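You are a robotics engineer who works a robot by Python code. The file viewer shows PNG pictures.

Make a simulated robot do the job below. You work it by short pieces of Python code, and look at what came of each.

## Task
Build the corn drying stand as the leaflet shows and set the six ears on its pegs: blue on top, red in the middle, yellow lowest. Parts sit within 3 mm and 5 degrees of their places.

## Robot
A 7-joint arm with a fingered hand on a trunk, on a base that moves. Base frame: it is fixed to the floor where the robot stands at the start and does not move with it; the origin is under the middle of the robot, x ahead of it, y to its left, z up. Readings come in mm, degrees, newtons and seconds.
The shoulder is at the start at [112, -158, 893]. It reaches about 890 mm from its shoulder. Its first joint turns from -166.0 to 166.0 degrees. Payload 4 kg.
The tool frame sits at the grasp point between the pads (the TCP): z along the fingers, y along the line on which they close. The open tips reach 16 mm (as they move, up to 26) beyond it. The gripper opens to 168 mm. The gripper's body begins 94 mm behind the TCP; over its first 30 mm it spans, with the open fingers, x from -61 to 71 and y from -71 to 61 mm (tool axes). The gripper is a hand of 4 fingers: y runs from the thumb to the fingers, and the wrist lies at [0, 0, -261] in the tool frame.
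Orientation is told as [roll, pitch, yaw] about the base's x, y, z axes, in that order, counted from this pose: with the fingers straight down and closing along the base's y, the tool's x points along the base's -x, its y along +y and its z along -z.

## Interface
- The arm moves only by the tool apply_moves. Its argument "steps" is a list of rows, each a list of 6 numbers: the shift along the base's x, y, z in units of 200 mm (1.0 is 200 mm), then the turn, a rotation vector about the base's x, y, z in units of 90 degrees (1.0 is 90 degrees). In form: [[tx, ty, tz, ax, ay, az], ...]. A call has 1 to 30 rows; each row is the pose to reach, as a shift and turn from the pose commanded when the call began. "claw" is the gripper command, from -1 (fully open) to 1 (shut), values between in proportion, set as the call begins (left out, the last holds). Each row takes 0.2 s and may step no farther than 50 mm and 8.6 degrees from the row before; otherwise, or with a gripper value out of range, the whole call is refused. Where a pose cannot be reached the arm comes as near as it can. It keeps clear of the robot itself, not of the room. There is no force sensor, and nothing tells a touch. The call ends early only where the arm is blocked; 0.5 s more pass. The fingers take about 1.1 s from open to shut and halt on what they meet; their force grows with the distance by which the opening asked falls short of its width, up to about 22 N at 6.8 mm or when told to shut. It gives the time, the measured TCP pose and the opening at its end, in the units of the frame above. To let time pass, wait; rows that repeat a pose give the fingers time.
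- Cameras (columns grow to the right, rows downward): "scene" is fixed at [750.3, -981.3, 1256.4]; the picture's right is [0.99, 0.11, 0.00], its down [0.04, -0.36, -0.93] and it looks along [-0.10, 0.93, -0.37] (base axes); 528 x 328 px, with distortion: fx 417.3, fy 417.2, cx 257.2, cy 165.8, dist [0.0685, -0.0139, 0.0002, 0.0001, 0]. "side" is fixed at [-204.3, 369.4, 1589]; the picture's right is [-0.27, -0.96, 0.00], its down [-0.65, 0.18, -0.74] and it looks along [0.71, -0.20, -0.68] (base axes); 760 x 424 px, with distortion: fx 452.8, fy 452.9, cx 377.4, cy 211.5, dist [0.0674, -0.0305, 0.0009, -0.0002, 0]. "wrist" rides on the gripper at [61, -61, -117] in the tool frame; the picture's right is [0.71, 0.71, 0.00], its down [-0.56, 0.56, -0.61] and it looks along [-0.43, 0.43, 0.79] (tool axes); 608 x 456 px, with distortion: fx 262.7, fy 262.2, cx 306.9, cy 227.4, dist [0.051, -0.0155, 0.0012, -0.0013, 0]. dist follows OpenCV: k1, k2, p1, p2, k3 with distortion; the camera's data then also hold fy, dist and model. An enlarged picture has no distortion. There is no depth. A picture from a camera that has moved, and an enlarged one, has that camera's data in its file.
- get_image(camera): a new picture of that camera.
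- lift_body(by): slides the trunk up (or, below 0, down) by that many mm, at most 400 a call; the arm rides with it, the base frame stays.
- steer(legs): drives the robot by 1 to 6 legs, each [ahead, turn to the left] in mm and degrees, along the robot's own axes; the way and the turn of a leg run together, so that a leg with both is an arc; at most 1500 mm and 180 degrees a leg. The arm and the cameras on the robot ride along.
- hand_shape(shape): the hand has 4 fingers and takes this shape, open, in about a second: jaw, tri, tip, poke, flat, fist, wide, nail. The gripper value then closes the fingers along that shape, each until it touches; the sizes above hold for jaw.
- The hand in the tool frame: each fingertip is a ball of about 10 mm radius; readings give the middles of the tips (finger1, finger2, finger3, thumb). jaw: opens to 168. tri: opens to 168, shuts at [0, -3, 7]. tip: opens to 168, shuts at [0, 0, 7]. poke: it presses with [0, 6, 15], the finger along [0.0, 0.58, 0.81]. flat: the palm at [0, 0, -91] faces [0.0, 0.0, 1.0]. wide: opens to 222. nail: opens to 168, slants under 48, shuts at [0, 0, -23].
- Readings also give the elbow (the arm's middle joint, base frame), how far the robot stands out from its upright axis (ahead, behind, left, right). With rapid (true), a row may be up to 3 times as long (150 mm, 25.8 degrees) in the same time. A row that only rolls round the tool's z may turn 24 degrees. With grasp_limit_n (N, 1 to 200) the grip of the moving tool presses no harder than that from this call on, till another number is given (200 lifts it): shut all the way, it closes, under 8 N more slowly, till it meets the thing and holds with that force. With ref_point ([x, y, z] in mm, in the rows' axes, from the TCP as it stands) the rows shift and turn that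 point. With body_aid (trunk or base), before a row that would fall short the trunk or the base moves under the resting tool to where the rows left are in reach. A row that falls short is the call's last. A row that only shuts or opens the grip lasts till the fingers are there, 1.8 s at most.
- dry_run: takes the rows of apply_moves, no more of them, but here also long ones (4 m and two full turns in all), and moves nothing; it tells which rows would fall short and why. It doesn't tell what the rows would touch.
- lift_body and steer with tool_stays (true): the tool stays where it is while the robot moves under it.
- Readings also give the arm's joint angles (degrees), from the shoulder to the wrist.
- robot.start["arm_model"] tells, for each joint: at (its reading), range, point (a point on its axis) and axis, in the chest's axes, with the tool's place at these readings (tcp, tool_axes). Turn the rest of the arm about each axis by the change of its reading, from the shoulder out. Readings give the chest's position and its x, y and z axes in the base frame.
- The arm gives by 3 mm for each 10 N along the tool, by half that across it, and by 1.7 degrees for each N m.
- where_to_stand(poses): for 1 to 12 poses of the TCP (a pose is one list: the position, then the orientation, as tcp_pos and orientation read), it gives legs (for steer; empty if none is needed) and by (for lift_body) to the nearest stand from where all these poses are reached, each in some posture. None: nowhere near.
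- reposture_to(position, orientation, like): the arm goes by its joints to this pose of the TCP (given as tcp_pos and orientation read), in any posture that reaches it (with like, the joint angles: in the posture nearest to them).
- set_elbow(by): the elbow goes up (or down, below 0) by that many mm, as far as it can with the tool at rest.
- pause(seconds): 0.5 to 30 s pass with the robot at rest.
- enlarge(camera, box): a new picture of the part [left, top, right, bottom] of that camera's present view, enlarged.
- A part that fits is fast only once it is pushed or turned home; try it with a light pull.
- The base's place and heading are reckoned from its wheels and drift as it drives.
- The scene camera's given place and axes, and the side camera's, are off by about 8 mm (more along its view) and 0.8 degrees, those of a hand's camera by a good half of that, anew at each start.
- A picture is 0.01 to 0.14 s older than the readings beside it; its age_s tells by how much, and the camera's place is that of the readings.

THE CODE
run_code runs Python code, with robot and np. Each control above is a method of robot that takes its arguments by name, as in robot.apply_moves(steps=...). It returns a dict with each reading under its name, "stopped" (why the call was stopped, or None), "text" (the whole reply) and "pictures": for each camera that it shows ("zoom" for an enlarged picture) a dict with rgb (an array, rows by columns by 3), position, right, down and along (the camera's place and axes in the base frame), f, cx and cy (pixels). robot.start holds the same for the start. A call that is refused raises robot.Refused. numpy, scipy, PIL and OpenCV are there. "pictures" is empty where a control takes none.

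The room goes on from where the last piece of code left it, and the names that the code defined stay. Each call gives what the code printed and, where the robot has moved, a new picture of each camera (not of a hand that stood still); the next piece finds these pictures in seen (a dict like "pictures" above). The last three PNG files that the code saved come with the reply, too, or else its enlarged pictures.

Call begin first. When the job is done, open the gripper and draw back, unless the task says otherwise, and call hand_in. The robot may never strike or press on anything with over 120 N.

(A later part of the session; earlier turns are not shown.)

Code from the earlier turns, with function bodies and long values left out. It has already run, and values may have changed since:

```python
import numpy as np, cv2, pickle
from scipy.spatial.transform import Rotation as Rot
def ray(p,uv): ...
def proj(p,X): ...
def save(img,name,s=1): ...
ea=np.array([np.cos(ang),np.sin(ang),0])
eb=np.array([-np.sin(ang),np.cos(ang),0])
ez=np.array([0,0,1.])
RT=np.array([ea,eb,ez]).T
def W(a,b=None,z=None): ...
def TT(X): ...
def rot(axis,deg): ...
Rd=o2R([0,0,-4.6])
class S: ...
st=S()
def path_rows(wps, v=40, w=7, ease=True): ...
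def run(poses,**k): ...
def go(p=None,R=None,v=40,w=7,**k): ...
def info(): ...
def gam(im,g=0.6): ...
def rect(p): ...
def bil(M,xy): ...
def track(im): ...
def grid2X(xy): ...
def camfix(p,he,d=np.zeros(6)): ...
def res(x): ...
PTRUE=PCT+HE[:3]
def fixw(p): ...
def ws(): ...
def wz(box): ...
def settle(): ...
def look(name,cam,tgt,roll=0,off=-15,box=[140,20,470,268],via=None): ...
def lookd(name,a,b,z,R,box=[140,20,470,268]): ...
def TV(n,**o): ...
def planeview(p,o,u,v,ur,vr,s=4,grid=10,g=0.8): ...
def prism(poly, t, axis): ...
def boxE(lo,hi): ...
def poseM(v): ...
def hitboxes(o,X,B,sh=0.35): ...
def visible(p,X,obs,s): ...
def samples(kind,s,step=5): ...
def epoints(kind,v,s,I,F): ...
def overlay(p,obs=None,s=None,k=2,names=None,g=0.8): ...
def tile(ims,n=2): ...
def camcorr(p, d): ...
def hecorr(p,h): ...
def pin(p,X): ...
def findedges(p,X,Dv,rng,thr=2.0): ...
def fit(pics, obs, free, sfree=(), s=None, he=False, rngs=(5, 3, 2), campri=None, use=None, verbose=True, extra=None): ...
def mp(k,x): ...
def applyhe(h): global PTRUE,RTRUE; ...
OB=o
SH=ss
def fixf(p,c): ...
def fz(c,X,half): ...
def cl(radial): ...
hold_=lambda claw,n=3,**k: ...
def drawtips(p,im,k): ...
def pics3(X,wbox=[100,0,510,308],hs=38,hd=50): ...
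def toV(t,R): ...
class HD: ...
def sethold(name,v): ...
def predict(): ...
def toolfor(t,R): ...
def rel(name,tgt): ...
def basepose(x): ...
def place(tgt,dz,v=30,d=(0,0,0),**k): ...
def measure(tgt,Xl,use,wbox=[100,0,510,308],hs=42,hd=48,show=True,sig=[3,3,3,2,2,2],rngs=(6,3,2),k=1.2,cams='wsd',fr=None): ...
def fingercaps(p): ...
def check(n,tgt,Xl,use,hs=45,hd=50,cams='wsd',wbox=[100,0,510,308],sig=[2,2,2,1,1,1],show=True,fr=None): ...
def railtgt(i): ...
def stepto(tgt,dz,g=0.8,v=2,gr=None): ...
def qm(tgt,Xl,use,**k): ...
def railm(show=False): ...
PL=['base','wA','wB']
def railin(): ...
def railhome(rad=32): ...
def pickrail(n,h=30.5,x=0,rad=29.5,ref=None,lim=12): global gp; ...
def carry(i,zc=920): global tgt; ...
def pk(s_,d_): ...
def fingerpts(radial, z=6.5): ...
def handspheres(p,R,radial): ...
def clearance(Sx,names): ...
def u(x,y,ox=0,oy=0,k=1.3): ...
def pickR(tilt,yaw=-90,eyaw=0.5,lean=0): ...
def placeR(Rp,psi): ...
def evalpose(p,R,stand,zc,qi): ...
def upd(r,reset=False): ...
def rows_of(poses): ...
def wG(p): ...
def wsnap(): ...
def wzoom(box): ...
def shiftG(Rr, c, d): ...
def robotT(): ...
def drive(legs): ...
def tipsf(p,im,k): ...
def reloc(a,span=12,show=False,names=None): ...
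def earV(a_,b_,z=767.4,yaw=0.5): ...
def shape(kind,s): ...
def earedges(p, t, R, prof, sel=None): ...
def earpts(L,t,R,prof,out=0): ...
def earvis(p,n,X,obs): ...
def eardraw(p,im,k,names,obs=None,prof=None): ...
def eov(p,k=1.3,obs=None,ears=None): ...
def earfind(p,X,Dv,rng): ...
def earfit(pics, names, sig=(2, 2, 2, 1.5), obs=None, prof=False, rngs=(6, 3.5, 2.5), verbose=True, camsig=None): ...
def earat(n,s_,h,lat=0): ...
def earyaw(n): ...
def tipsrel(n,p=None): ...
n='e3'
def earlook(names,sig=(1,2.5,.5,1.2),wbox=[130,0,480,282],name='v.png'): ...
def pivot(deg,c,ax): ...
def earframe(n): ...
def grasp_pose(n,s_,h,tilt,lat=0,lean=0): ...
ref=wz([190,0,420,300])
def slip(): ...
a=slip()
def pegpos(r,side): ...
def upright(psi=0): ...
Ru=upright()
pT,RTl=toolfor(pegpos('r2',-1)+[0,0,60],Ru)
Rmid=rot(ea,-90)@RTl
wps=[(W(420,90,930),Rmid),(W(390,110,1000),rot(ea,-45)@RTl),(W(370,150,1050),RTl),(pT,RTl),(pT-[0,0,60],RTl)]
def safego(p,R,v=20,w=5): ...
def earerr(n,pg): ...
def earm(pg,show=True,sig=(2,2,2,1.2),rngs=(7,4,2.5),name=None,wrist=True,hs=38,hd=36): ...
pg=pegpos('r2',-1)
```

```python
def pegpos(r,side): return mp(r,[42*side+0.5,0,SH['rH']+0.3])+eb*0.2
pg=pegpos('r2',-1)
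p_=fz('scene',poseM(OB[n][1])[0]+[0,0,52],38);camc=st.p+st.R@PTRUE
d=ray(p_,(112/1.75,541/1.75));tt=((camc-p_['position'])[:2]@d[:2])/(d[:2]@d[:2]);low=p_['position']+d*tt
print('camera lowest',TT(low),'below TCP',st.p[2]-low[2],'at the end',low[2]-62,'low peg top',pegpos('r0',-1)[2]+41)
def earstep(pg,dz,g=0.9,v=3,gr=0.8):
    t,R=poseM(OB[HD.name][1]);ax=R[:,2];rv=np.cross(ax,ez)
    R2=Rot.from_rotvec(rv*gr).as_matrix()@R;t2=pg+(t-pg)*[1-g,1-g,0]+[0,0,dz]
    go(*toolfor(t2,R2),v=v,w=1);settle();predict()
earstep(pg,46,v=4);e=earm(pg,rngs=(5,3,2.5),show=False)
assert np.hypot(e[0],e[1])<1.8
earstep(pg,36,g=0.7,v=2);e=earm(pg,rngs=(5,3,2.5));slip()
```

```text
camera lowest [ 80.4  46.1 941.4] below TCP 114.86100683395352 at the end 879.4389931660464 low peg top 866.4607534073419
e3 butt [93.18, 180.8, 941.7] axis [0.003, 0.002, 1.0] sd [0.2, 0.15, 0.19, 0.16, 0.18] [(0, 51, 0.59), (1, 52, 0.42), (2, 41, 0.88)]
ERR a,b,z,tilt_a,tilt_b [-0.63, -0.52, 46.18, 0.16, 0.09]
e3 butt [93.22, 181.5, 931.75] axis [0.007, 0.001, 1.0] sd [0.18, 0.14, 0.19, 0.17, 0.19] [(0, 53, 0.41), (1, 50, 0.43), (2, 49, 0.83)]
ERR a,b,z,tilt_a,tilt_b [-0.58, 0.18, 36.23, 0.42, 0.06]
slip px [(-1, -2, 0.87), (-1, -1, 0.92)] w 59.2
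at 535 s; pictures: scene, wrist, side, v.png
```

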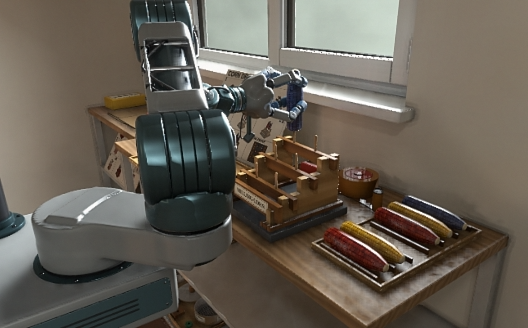

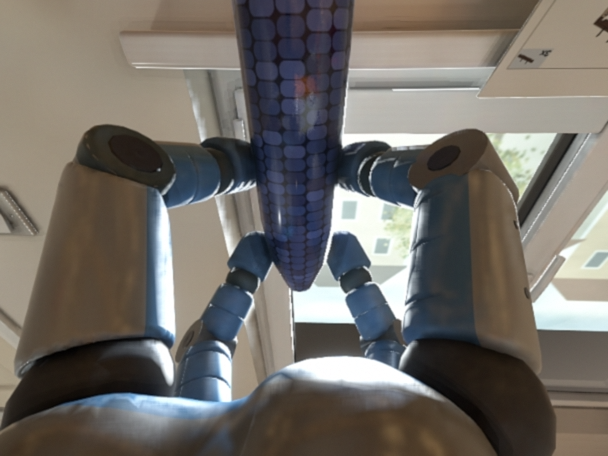

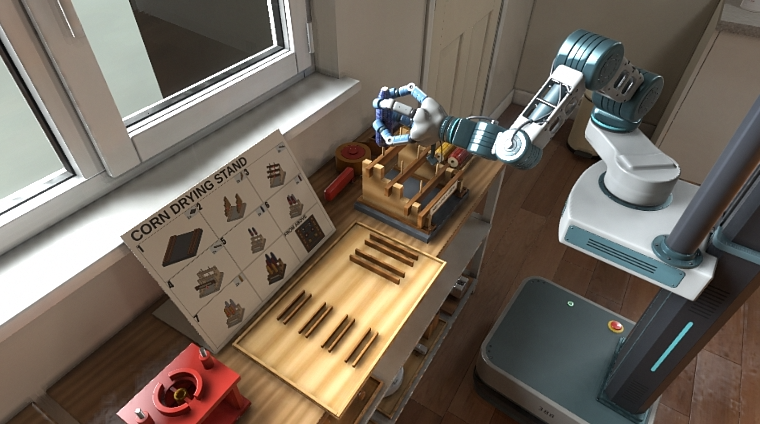

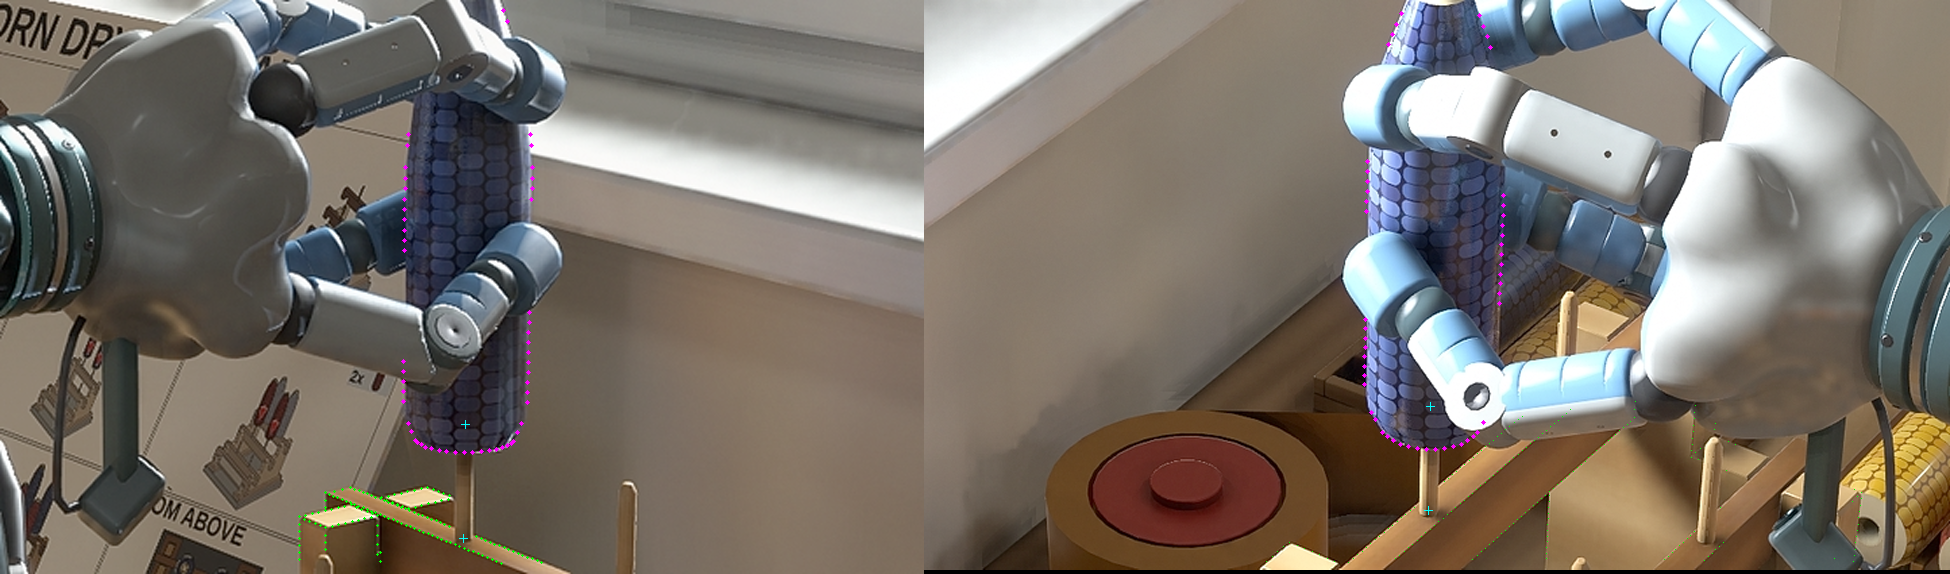

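```python
def eardown(pg):
    for dz in (24,10):
        earstep(pg,dz,g=0.6,v=2.5,gr=0.5);e=earm(pg,rngs=(5,3,2.5),show=False)
        assert e[2]<dz+1.8 and np.hypot(e[0],e[1])<2,e
    earstep(pg,2.5,g=0.6,v=2,gr=0.5);e=earm(pg,rngs=(5,3,2.5),show=False);assert e[2]<4
    earstep(pg,-0.7,g=0.5,v=1,gr=0.5);e=earm(pg,rngs=(5,3,2.5));info();slip();return e
e=eardown(pg)
```

```text
e3 butt [94.33, 181.49, 919.5] axis [-0.001, -0.003, 1.0] sd [0.19, 0.15, 0.19, 0.16, 0.17] [(0, 54, 0.51), (1, 58, 0.53), (2, 34, 0.9)]
ERR a,b,z,tilt_a,tilt_b [0.52, 0.17, 23.98, -0.06, -0.17]
e3 butt [94.14, 181.29, 905.69] axis [-0.002, -0.0, 1.0] sd [0.18, 0.14, 0.18, 0.13, 0.14] [(0, 53, 0.5), (1, 65, 0.45), (2, 48, 0.48)]
ERR a,b,z,tilt_a,tilt_b [0.34, -0.03, 10.17, -0.1, -0.03]
e3 butt [94.29, 181.5, 897.52] axis [-0.004, 0.002, 1.0] sd [0.18, 0.14, 0.17, 0.15, 0.15] [(0, 52, 0.49), (1, 63, 0.29), (2, 33, 0.61)]
ERR a,b,z,tilt_a,tilt_b [0.48, 0.17, 2.0, -0.22, 0.1]
e3 butt [93.85, 181.8, 895.24] axis [-0.002, 0.001, 1.0] sd [0.18, 0.14, 0.17, 0.16, 0.15] [(0, 52, 0.42), (1, 64, 0.46), (2, 29, 0.7)]
ERR a,b,z,tilt_a,tilt_b [0.04, 0.48, -0.28, -0.09, 0.05]
tcpT [ 92.5 176.5 994.4] err [-1.2  1.1  0.9] rot err [ 0.  -0.1  0.1] w 59.2 q [47.3, -121.1, 57.2, 91.0, 78.2, -15.4, 11.2] chest z 1063.7
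slip px [(-1, -2, 0.92), (-1, -1, 0.92)] w 59.2
at 544 s; pictures: scene, wrist, side, v.png
```

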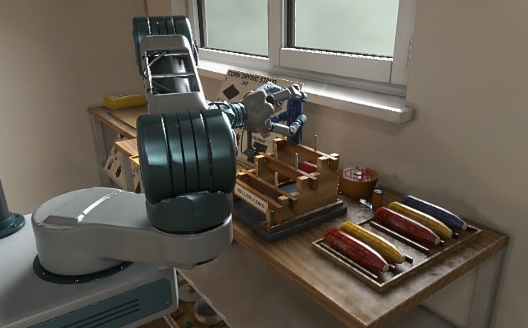

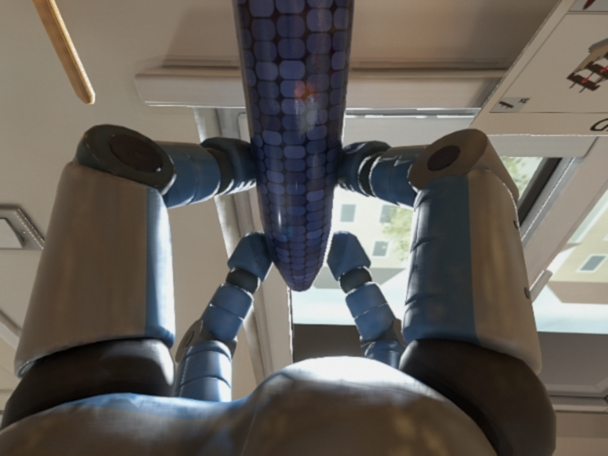

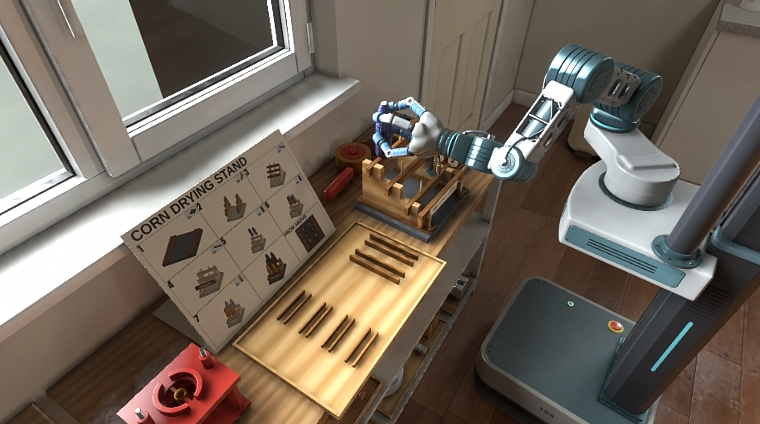

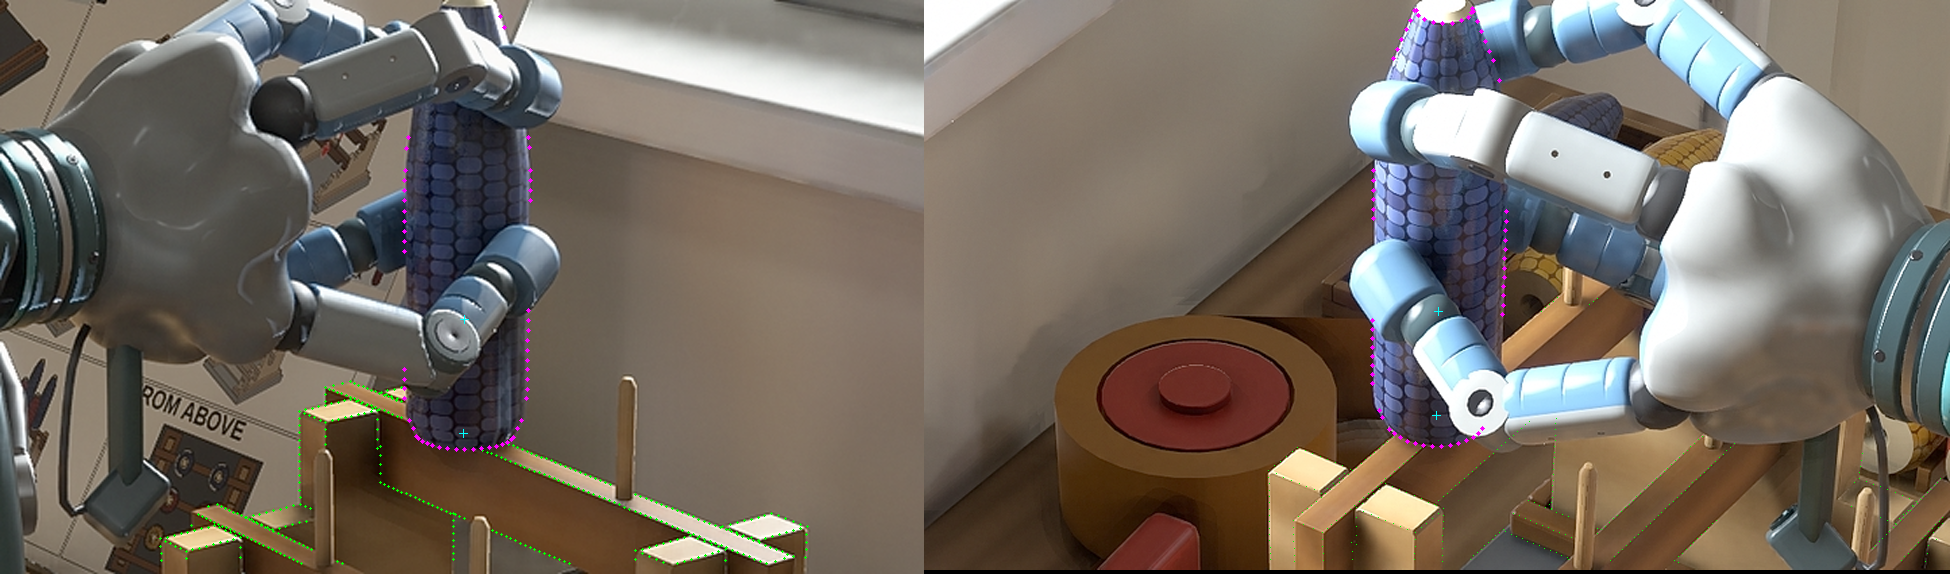

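```python
def earrelease(pg,back=45,up=60):
    n=HD.name
    hold_(cl(27*2**.5),n=3);hold_(cl(31*2**.5),n=3);hold_(cl(37*2**.5),n=3);settle()
    d=-st.cR[:,2]*[1,1,0];d/=np.linalg.norm(d)
    go(st.cp+d*back+[0,0,8],v=6);go(st.cp+d*15+[0,0,up],v=15);settle();PL.append(n)
    return earm(pg,name=n,rngs=(5,3,2.5),hs=42)
e=earrelease(pg);info()
```

```text
e3 butt [93.57, 181.77, 895.1] axis [0.004, 0.002, 1.0] sd [0.14, 0.1, 0.15, 0.15, 0.12] [(0, 107, 0.48), (1, 99, 0.49)]
ERR a,b,z,tilt_a,tilt_b [-0.24, 0.45, -0.43, 0.2, 0.14]
tcpT [  92.7  115.6 1062.2] err [-1.   0.2  0.7] rot err [ 0.  -0.   0.2] w 84.1 q [51.6, -133.3, 45.0, 97.8, 81.8, -8.1, 7.0] chest z 1064.5
at 553 s; pictures: scene, wrist, side, v.png
```

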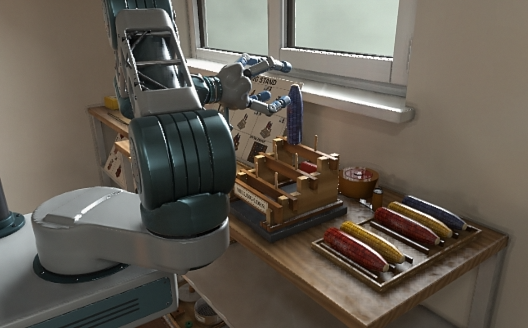

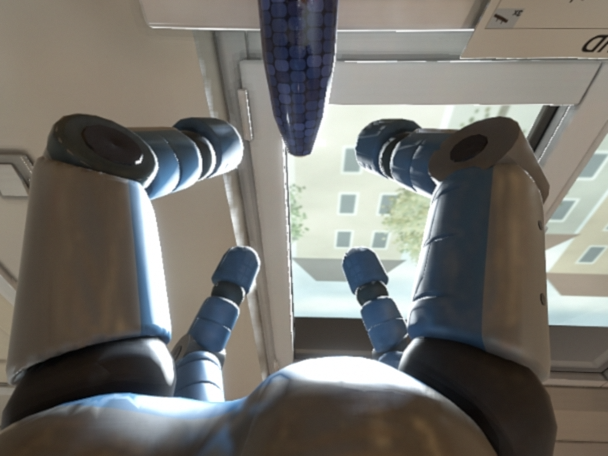

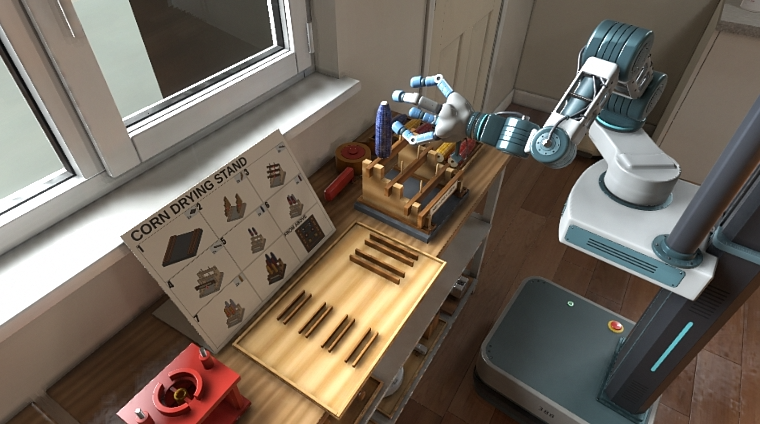

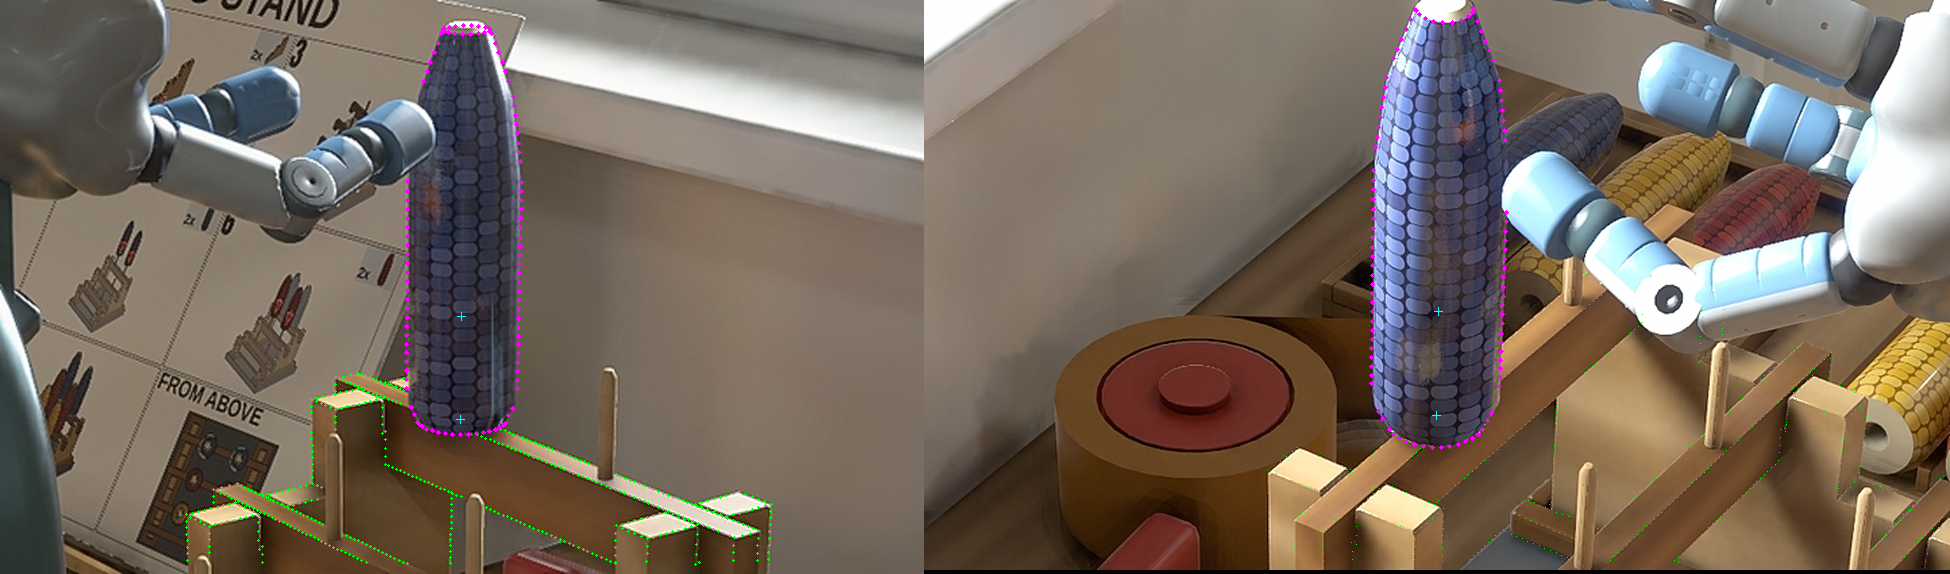

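```python
Rh=RTl.copy()
def armback():
    safego(W(370,125,1062),st.cR,v=30)
    safego(W(390,110,1000),rot(ea,45)@Rd,v=25,w=6)
    safego(W(400,70,990),Rd,v=25,w=6)
armback();info()
drive([[80,90-robotT()[2]]])
def relook(show=False):
    # camera on the right of the stand, looking left at it
    safego(W(370,90,1030),rot(ez,55)@Rd,v=30,w=7);hold_(-0.6,n=5);settle()
    a=wz([130,40,480,303]);a1=reloc(a,span=8,show=show);print('robot',robotT());return a1
a1=relook(True)
```

```text
tcpT [399.9  72.  989.6] err [-0.1  2.  -0.4] rot err [-0.3 -0.   0.1] w 84.2 q [59.5, -70.9, 15.3, 93.0, -0.4, 71.9, -36.3] chest z 1064.3
robot [ 307.3 -370.    89.9] [597.0, 257.0, 267.0, 267.0]
reloc n 282 (np.float64(4.63960199875498), np.float64(-0.5), np.float64(0.0), np.float64(0.0)) shift [-0.3  0.9 -0.1] yaw 0.16
Traceback (most recent call last):
  File "code80", line 12, in relook
    a=wz([130,40,480,303]);a1=reloc(a,span=8,show=show);print('robot',robotT());return a1
                              ~~~~~^^^^^^^^^^^^^^^^^^^^
  File "code61", line 23, in reloc
    if show: save(overlay(P[0],k=1.5),'v.png')
                  ~~~~~~~^^^^^^^^^^^^
  File "code22", line 89, in overlay
    X,_=epoints(kind,v,s,np.array(I),np.array(F));X=X[visible(p,X,obs,s)]
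        ~~~~~~~^^^^^^^^^^^^^^^^^^^^^^^^^^^^^^^^^^
  File "code22", line 80, in epoints
    return (E[I,0]+(E[I,1]-E[I,0])*F[:,None])@R.T+t,(E[I,1]-E[I,0])@R.T
            ~^^^^^
IndexError: arrays used as indices must be of integer (or boolean) type
at 568 s; pictures: scene, wrist, side, 853_zoom.png
```

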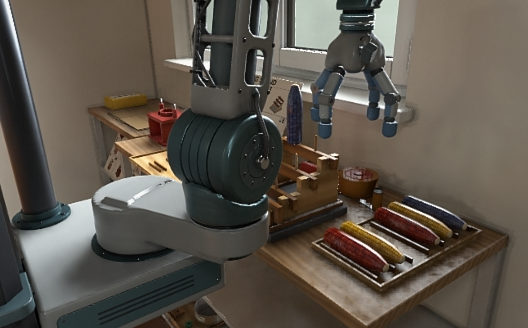

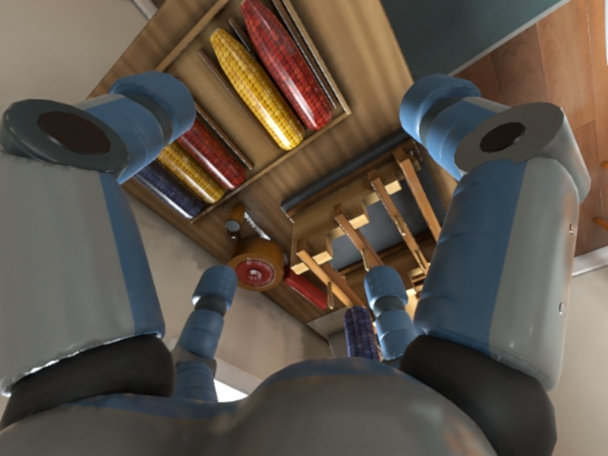

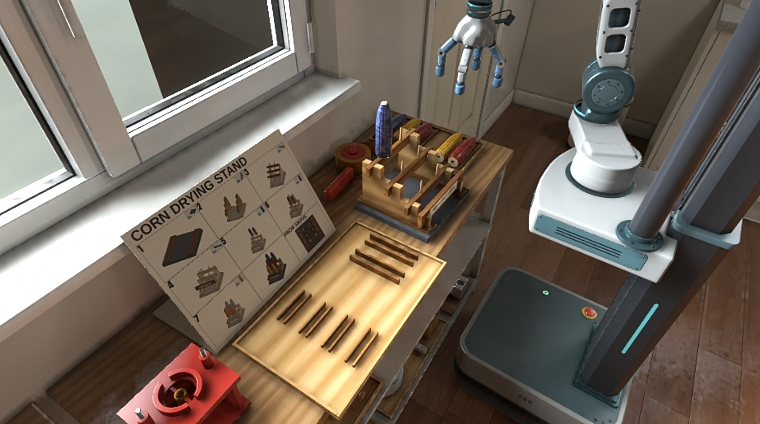

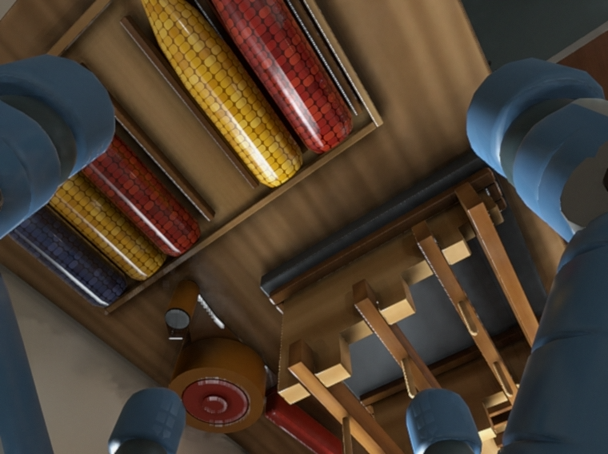

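```python
_ov0=overlay
def overlay(p,obs=None,s=None,k=2,names=None,g=0.8):
    obs=obs or OB
    return _ov0(p,obs,s,k,[n for n in (names or obs) if n in obs and obs[n][0]!='ear']+['-'],g)
n='e6'
def approach(n,s_=99,tilt=10,lat=26.5,H=32):
    Rg=pickR(tilt,eyaw=earyaw(n));b_=TT(earat(n,s_,0))[1]
    hold_(cl(lat*2**.5),n=2)
    safego(W(430,min(b_,200)-20,930),Rg,v=30,w=7)
    safego(earat(n,s_,85),Rg,v=20);go(earat(n,s_,H),v=10);settle();info()
approach(n)
PP=earlook(['e5','e6'],sig=(1.5,2,.5,1.2));tr=tipsrel(n,PP[0]);print(tr,(PP[0]['tp']-st.cp)@RT)
```

```text
tcpT [432.5 343.9 799. ] err [-0.5 -0.5  0.5] rot err [ 0.1  0.1 -0.1] w 53.9 q [32.6, -20.4, 62.8, 53.9, -22.7, 63.6, 52.9] chest z 1062.0
e5 butt [334.15, 289.96, 765.74] axis [1.0, -0.013, 0.01] sd [0.32, 0.39, 0.24, 0.19, 0.16] [(0, 36, 0.58), (1, 70, 0.5)]
e6 butt [332.97, 342.56, 766.53] axis [1.0, 0.006, -0.002] sd [0.26, 0.39, 0.25, 0.12, 0.18] [(0, 59, 0.38), (1, 51, 0.45)]
[[ 72.5  27.3  29.1]
 [124.   26.7  21.2]
 [124.8 -24.9  20.6]
 [ 72.6 -26.2  30.5]] [-0.3 -0.2 -0. ]
at 581 s; pictures: scene, wrist, side, v.png
```

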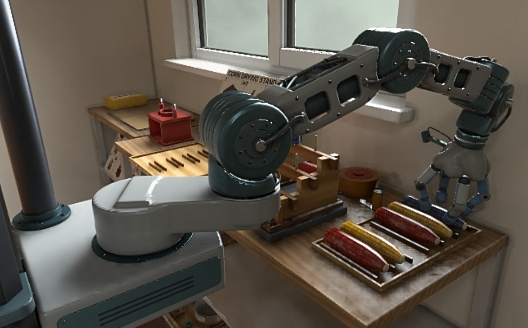

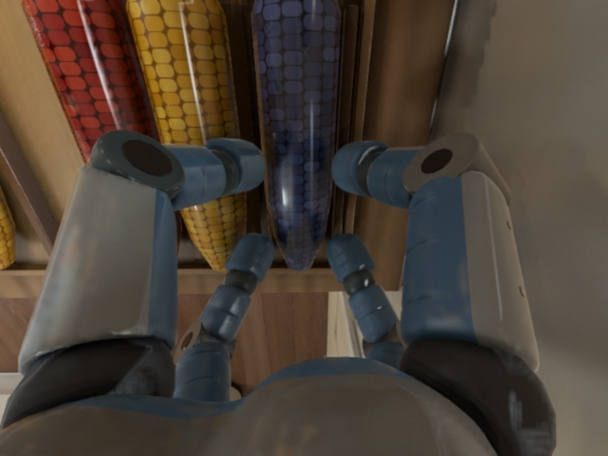

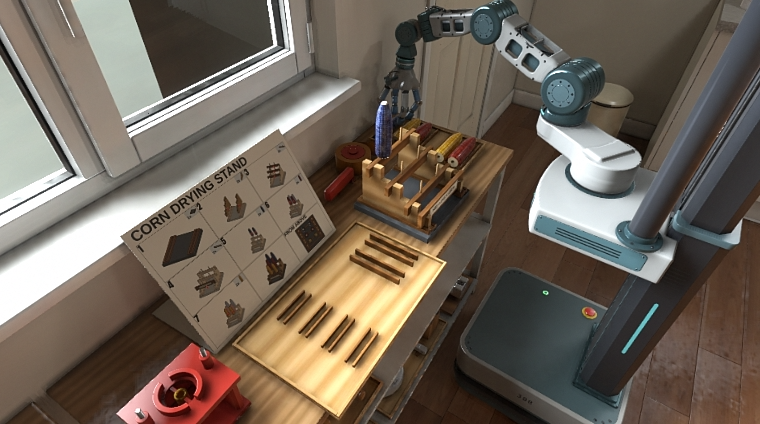

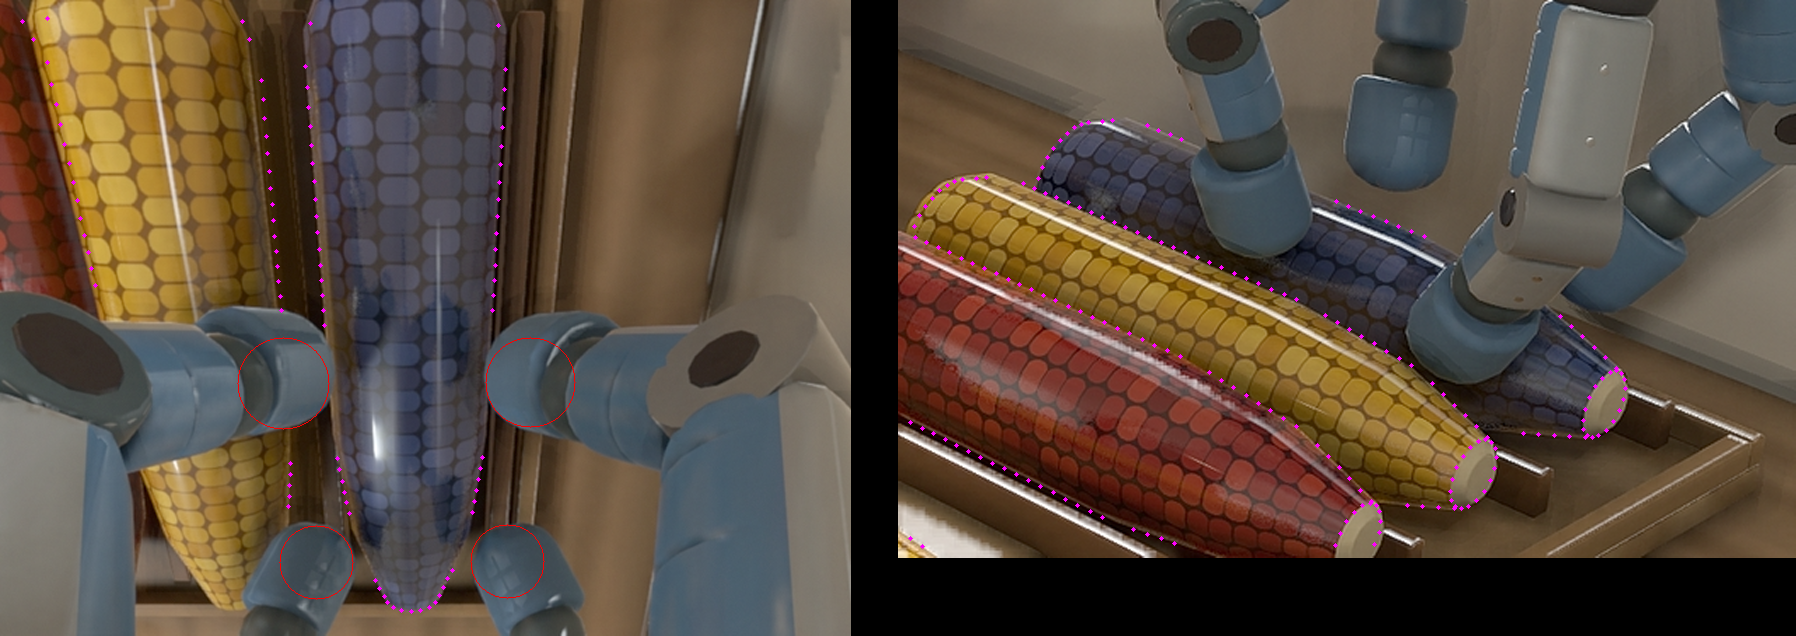

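```python
def seat_and_tip(n,PP,nb,spread=True):
    tr=tipsrel(n,PP[0])
    if spread:
        go(st.cp-eb*tr[:,1].mean()*0.8-ez*(tr[1:3,2].mean()-9.5),v=3);settle()
        hold_(cl(28.5*2**.5),n=3);go(st.cp+[0,0,1],claw=cl(30.5*2**.5));settle()
        hold_(cl(28.3*2**.5),n=3);settle()
        PP=earlook([n],sig=(1,2,.4,1.2));tr=tipsrel(n,PP[0]);print(tr)
    go(st.cp-eb*tr[1:3,1].mean()*0.8-ez*(tr[1:3,2].mean()-4.8),v=2);settle();a=ws();print('lag',(a['tp']-st.cp)@RT);print(tipsrel(n,a))
    hold_(1,n=8,grasp_limit_n=14);settle();a=ws();print('lag',(a['tp']-st.cp)@RT);print(tipsrel(n,a))
    sethold(n,OB[n][1]);t_,F=earframe(n)
    go(*pivot(-8,t_+F@[10,0,-21],F[:,1]),v=3,w=1.5);settle();predict()
    PP=earlook([n],sig=(1.5,1.5,3,2.5));tr=tipsrel(n,PP[0]);print(tr,st.r['gripper_width']);sethold(n,OB[n][1]);return tr
tr=seat_and_tip(n,PP,['e5'])
```

```text
e6 butt [333.1, 340.82, 766.5] axis [1.0, 0.018, -0.001] sd [0.28, 0.43, 0.24, 0.11, 0.18] [(0, 54, 0.29), (1, 50, 0.46)]
[[ 71.3  28.3  21. ]
 [125.8  28.2   9.6]
 [125.3 -29.4  10. ]
 [ 70.  -27.4  20. ]]
lag [-0.5 -0.4  1.2]
[[ 71.5  29.4  17.3]
 [125.6  28.1   5.7]
 [124.5 -26.2   7.7]
 [ 70.1 -26.7  16. ]]
lag [-0.3 -0.8  0.4]
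[[ 75.   24.7  15.6]
 [122.6  24.6   6.6]
 [120.8 -23.1   6.4]
 [ 74.7 -22.2  15.6]]
e6 butt [328.78, 342.91, 764.92] axis [0.989, 0.01, 0.147] sd [0.34, 0.49, 0.36, 0.15, 0.2] [(0, 42, 0.35), (1, 50, 0.6)]
[[ 76.5  22.9  14.8]
 [124.   23.3   5.3]
 [122.6 -24.5   5.2]
 [ 76.6 -24.   14.8]] 50.7
at 594 s; pictures: scene, wrist, side, v.png
```

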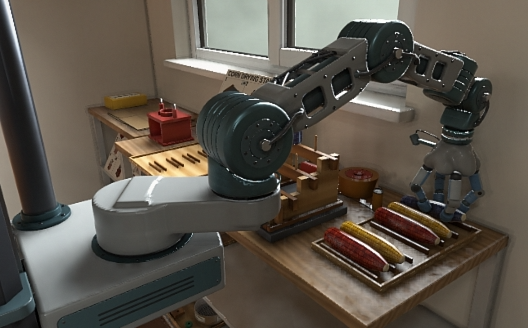

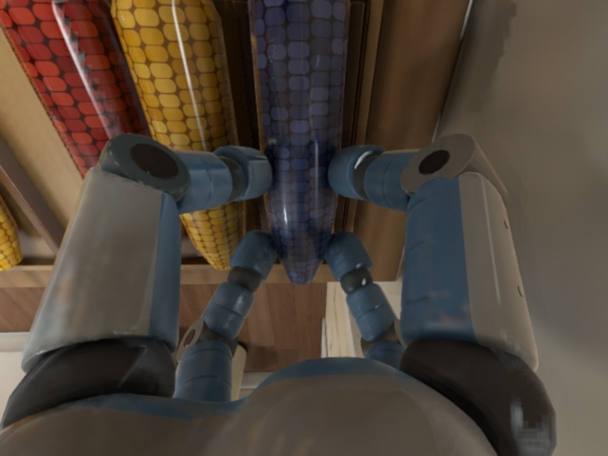

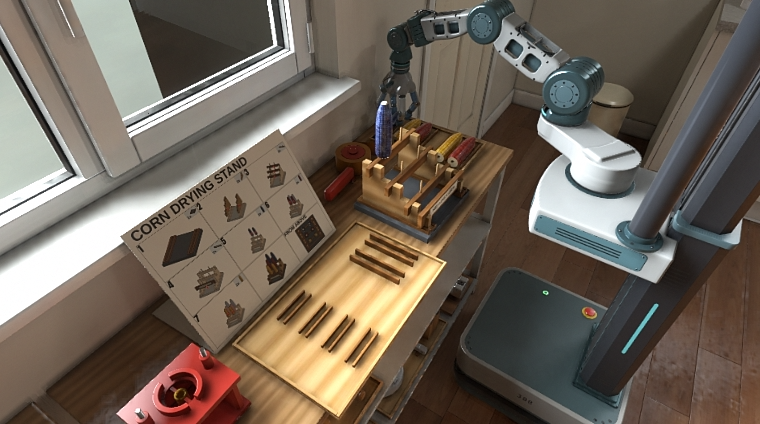

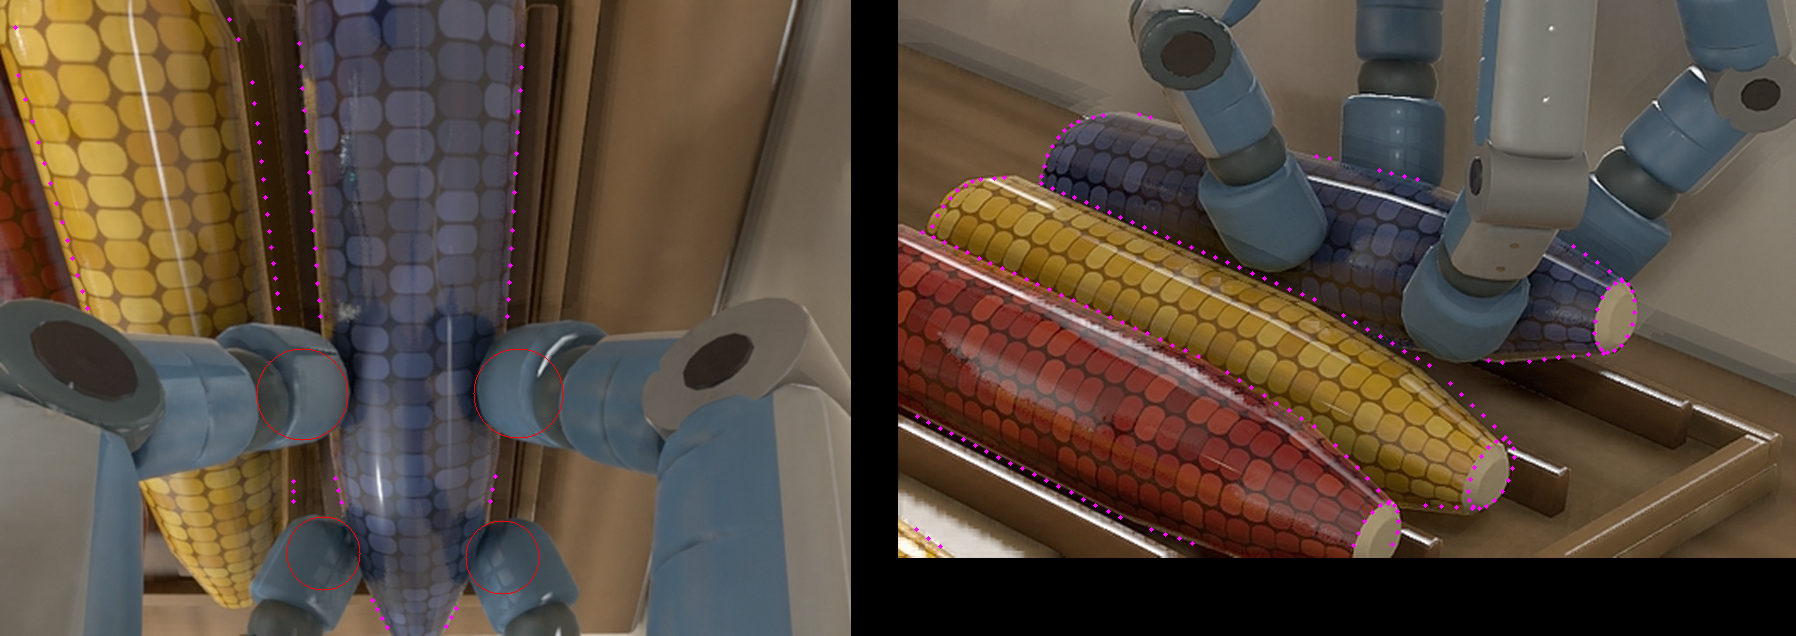

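```python
print(n, TT(st.p), st.cp)
```

```text
e6 [426.5 342.4 795.7] [1074.7  -70.7  795.3]
at 594 s; pictures: none, as the robot has not moved
```

```python
dirn=rot(ez,0.43)@ea
go(st.cp+dirn*35,v=4);settle();predict()
PP=earlook([n],sig=(2,1.5,2,2));sethold(n,OB[n][1]);print(tipsrel(n,PP[0]));info()
t_,F=earframe(n);print(TT(t_),np.degrees(np.arcsin(F[2,0])),earyaw(n))
```

```text
e6 butt [363.28, 344.37, 764.39] axis [0.989, 0.006, 0.145] sd [0.3, 0.48, 0.32, 0.14, 0.19] [(0, 43, 0.56), (1, 57, 0.3)]
[[ 76.6  22.8  15.7]
 [124.1  23.4   6.3]
 [123.  -24.3   6. ]
 [ 78.  -23.9  15. ]]
tcpT [461.4 344.7 796. ] err [-0.5  0.3  0.7] rot err [ 0.1  0.5 -0. ] w 50.2 q [33.9, -25.3, 61.4, 55.8, -5.4, 62.9, 40.8] chest z 1062.0
[363.3 344.4 764.4] 8.356167361357192 0.3348791318957628
at 597 s; pictures: scene, wrist, side, v.png
```

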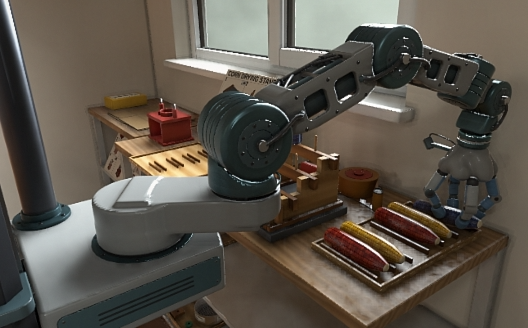

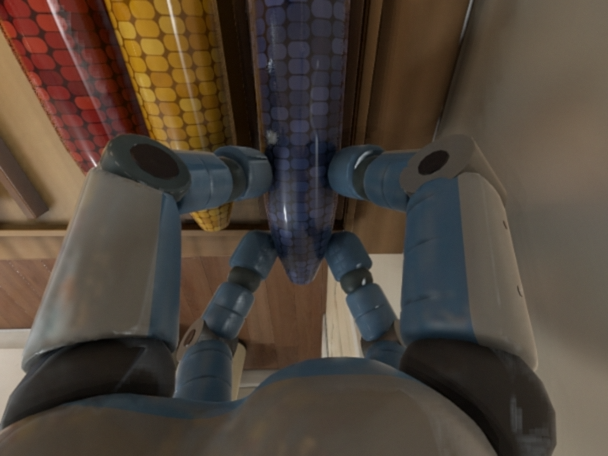

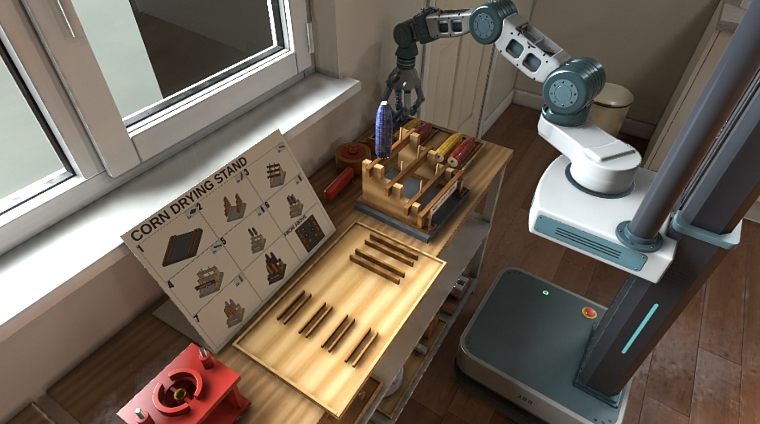

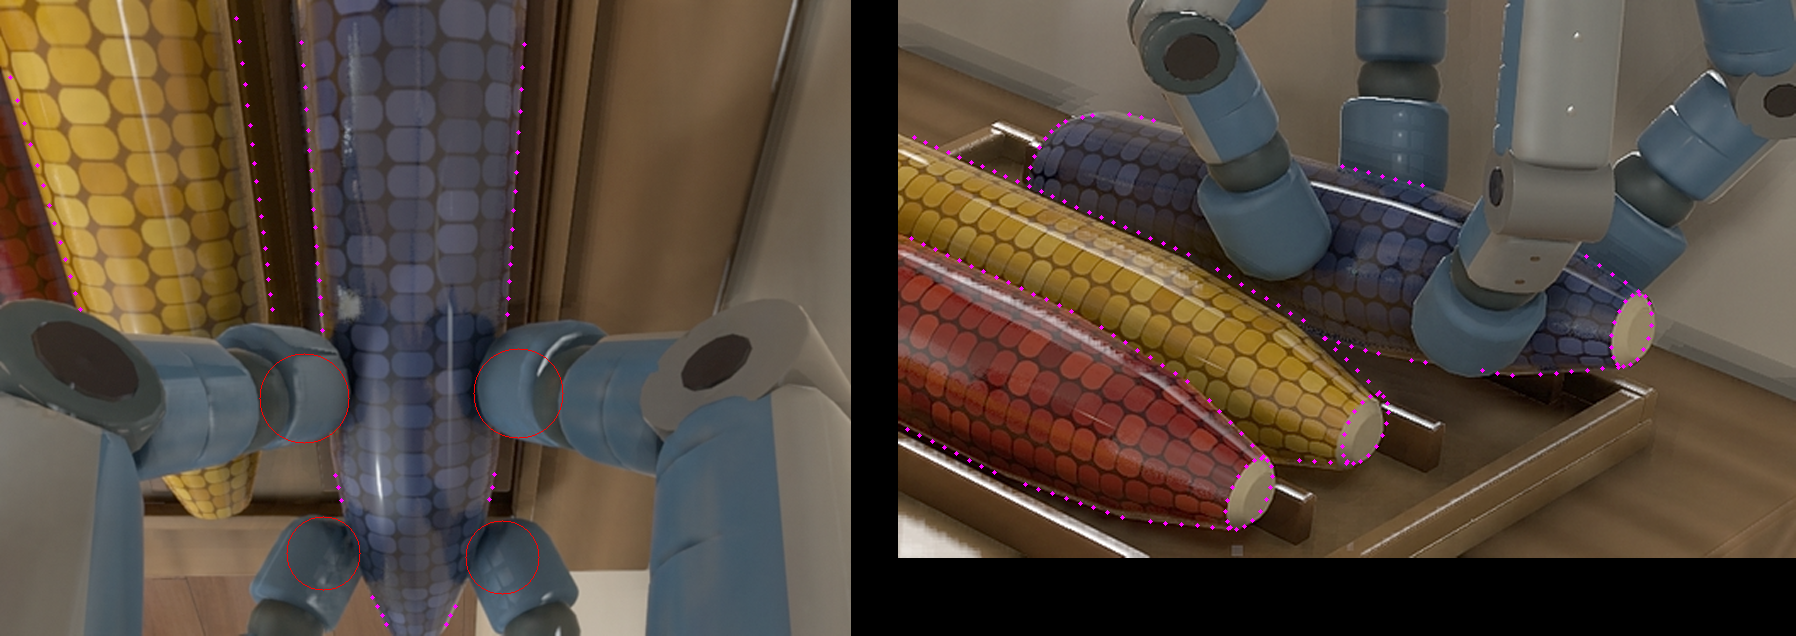

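```python
go(st.cp+dirn*(403.5-363.3),v=4);settle();predict()
PP=earlook([n],sig=(2,1.5,2,2));sethold(n,OB[n][1]);print(tipsrel(n,PP[0]));info()
t_,F=earframe(n);print(TT(t_),np.degrees(np.arcsin(F[2,0])),earyaw(n))
```

```text
e6 butt [402.62, 345.25, 764.08] axis [0.99, 0.001, 0.14] sd [0.27, 0.48, 0.31, 0.16, 0.17] [(0, 43, 0.32), (1, 62, 0.28)]
[[ 76.6  22.6  16.4]
 [124.2  23.5   7.3]
 [123.3 -24.2   7. ]
 [ 78.3 -23.9  17.4]]
tcpT [501.  344.6 796.1] err [-1.1 -0.1  0.8] rot err [ 0.1  0.5 -0. ] w 51.2 q [34.1, -21.1, 63.8, 51.4, -5.9, 65.2, 37.0] chest z 1062.0
[402.6 345.2 764.1] 8.038367663409586 0.031505571803875615
at 601 s; pictures: scene, wrist, side, v.png
```

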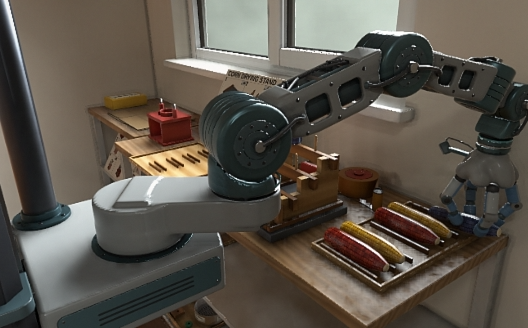

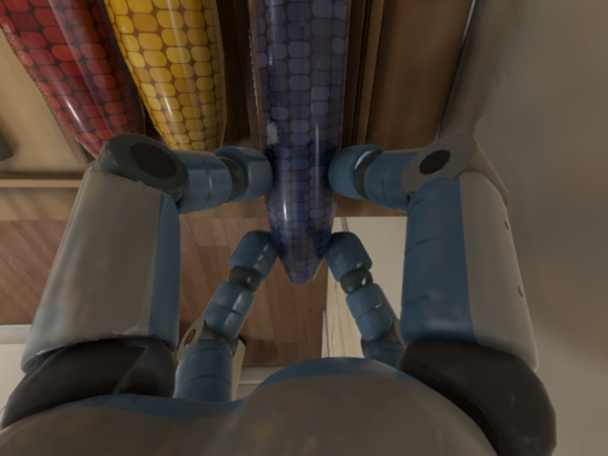

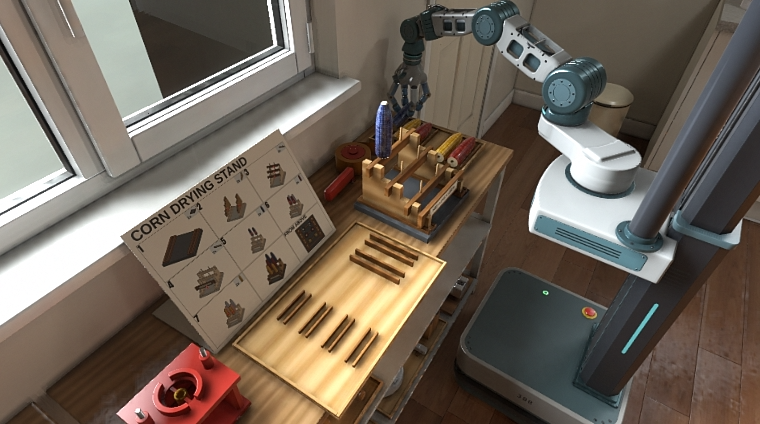

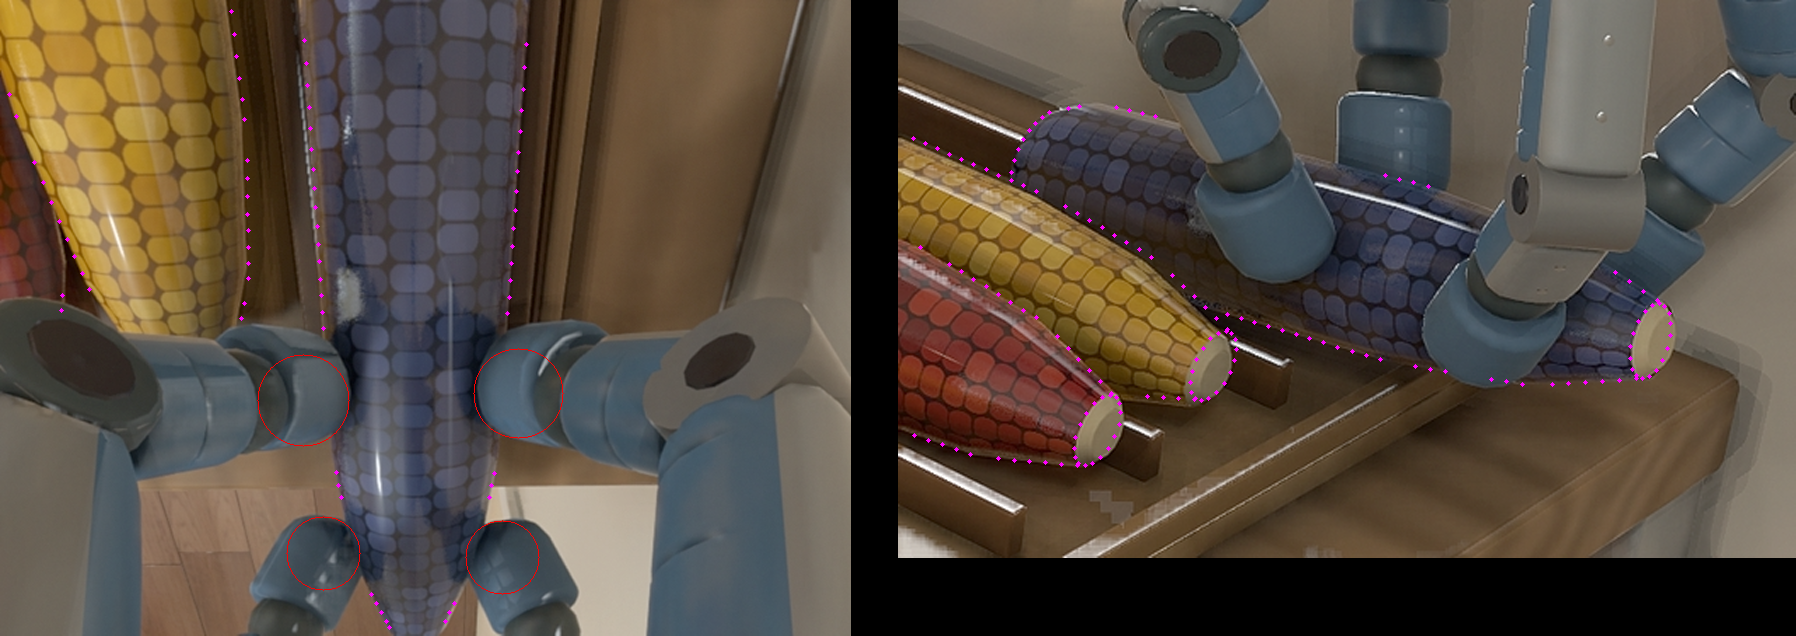

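```python
t_,F=earframe(n);go(*pivot(2.4,t_+F@[10,0,-21],eb),v=2,w=1);settle();predict()
hold_(cl(31.8*2**.5),n=4);settle()
PP=earlook([n],sig=(2,2,2,2));print(tipsrel(n,PP[0]));info()
t_,F=earframe(n);print(TT(t_),np.degrees(np.arcsin(F[2,0])),earyaw(n))
```

```text
e6 butt [403.87, 344.84, 764.76] axis [0.996, 0.008, 0.094] sd [0.27, 0.47, 0.29, 0.12, 0.16] [(0, 66, 0.58), (1, 63, 0.27)]
[[ 69.   31.3  16.1]
 [130.5  30.5   4.7]
 [131.9 -32.2   4.5]
 [ 69.4 -32.5  15. ]]
tcpT [504. 345. 792.] err [-0.1  0.3  0.4] rot err [-0.  -0.1  0.1] w 70.3 q [33.4, -18.6, 65.4, 49.3, -10.1, 66.0, 38.9] chest z 1062.0
[403.9 344.8 764.8] 5.400928536460725 0.4525995656669346
at 605 s; pictures: scene, wrist, side, v.png
```

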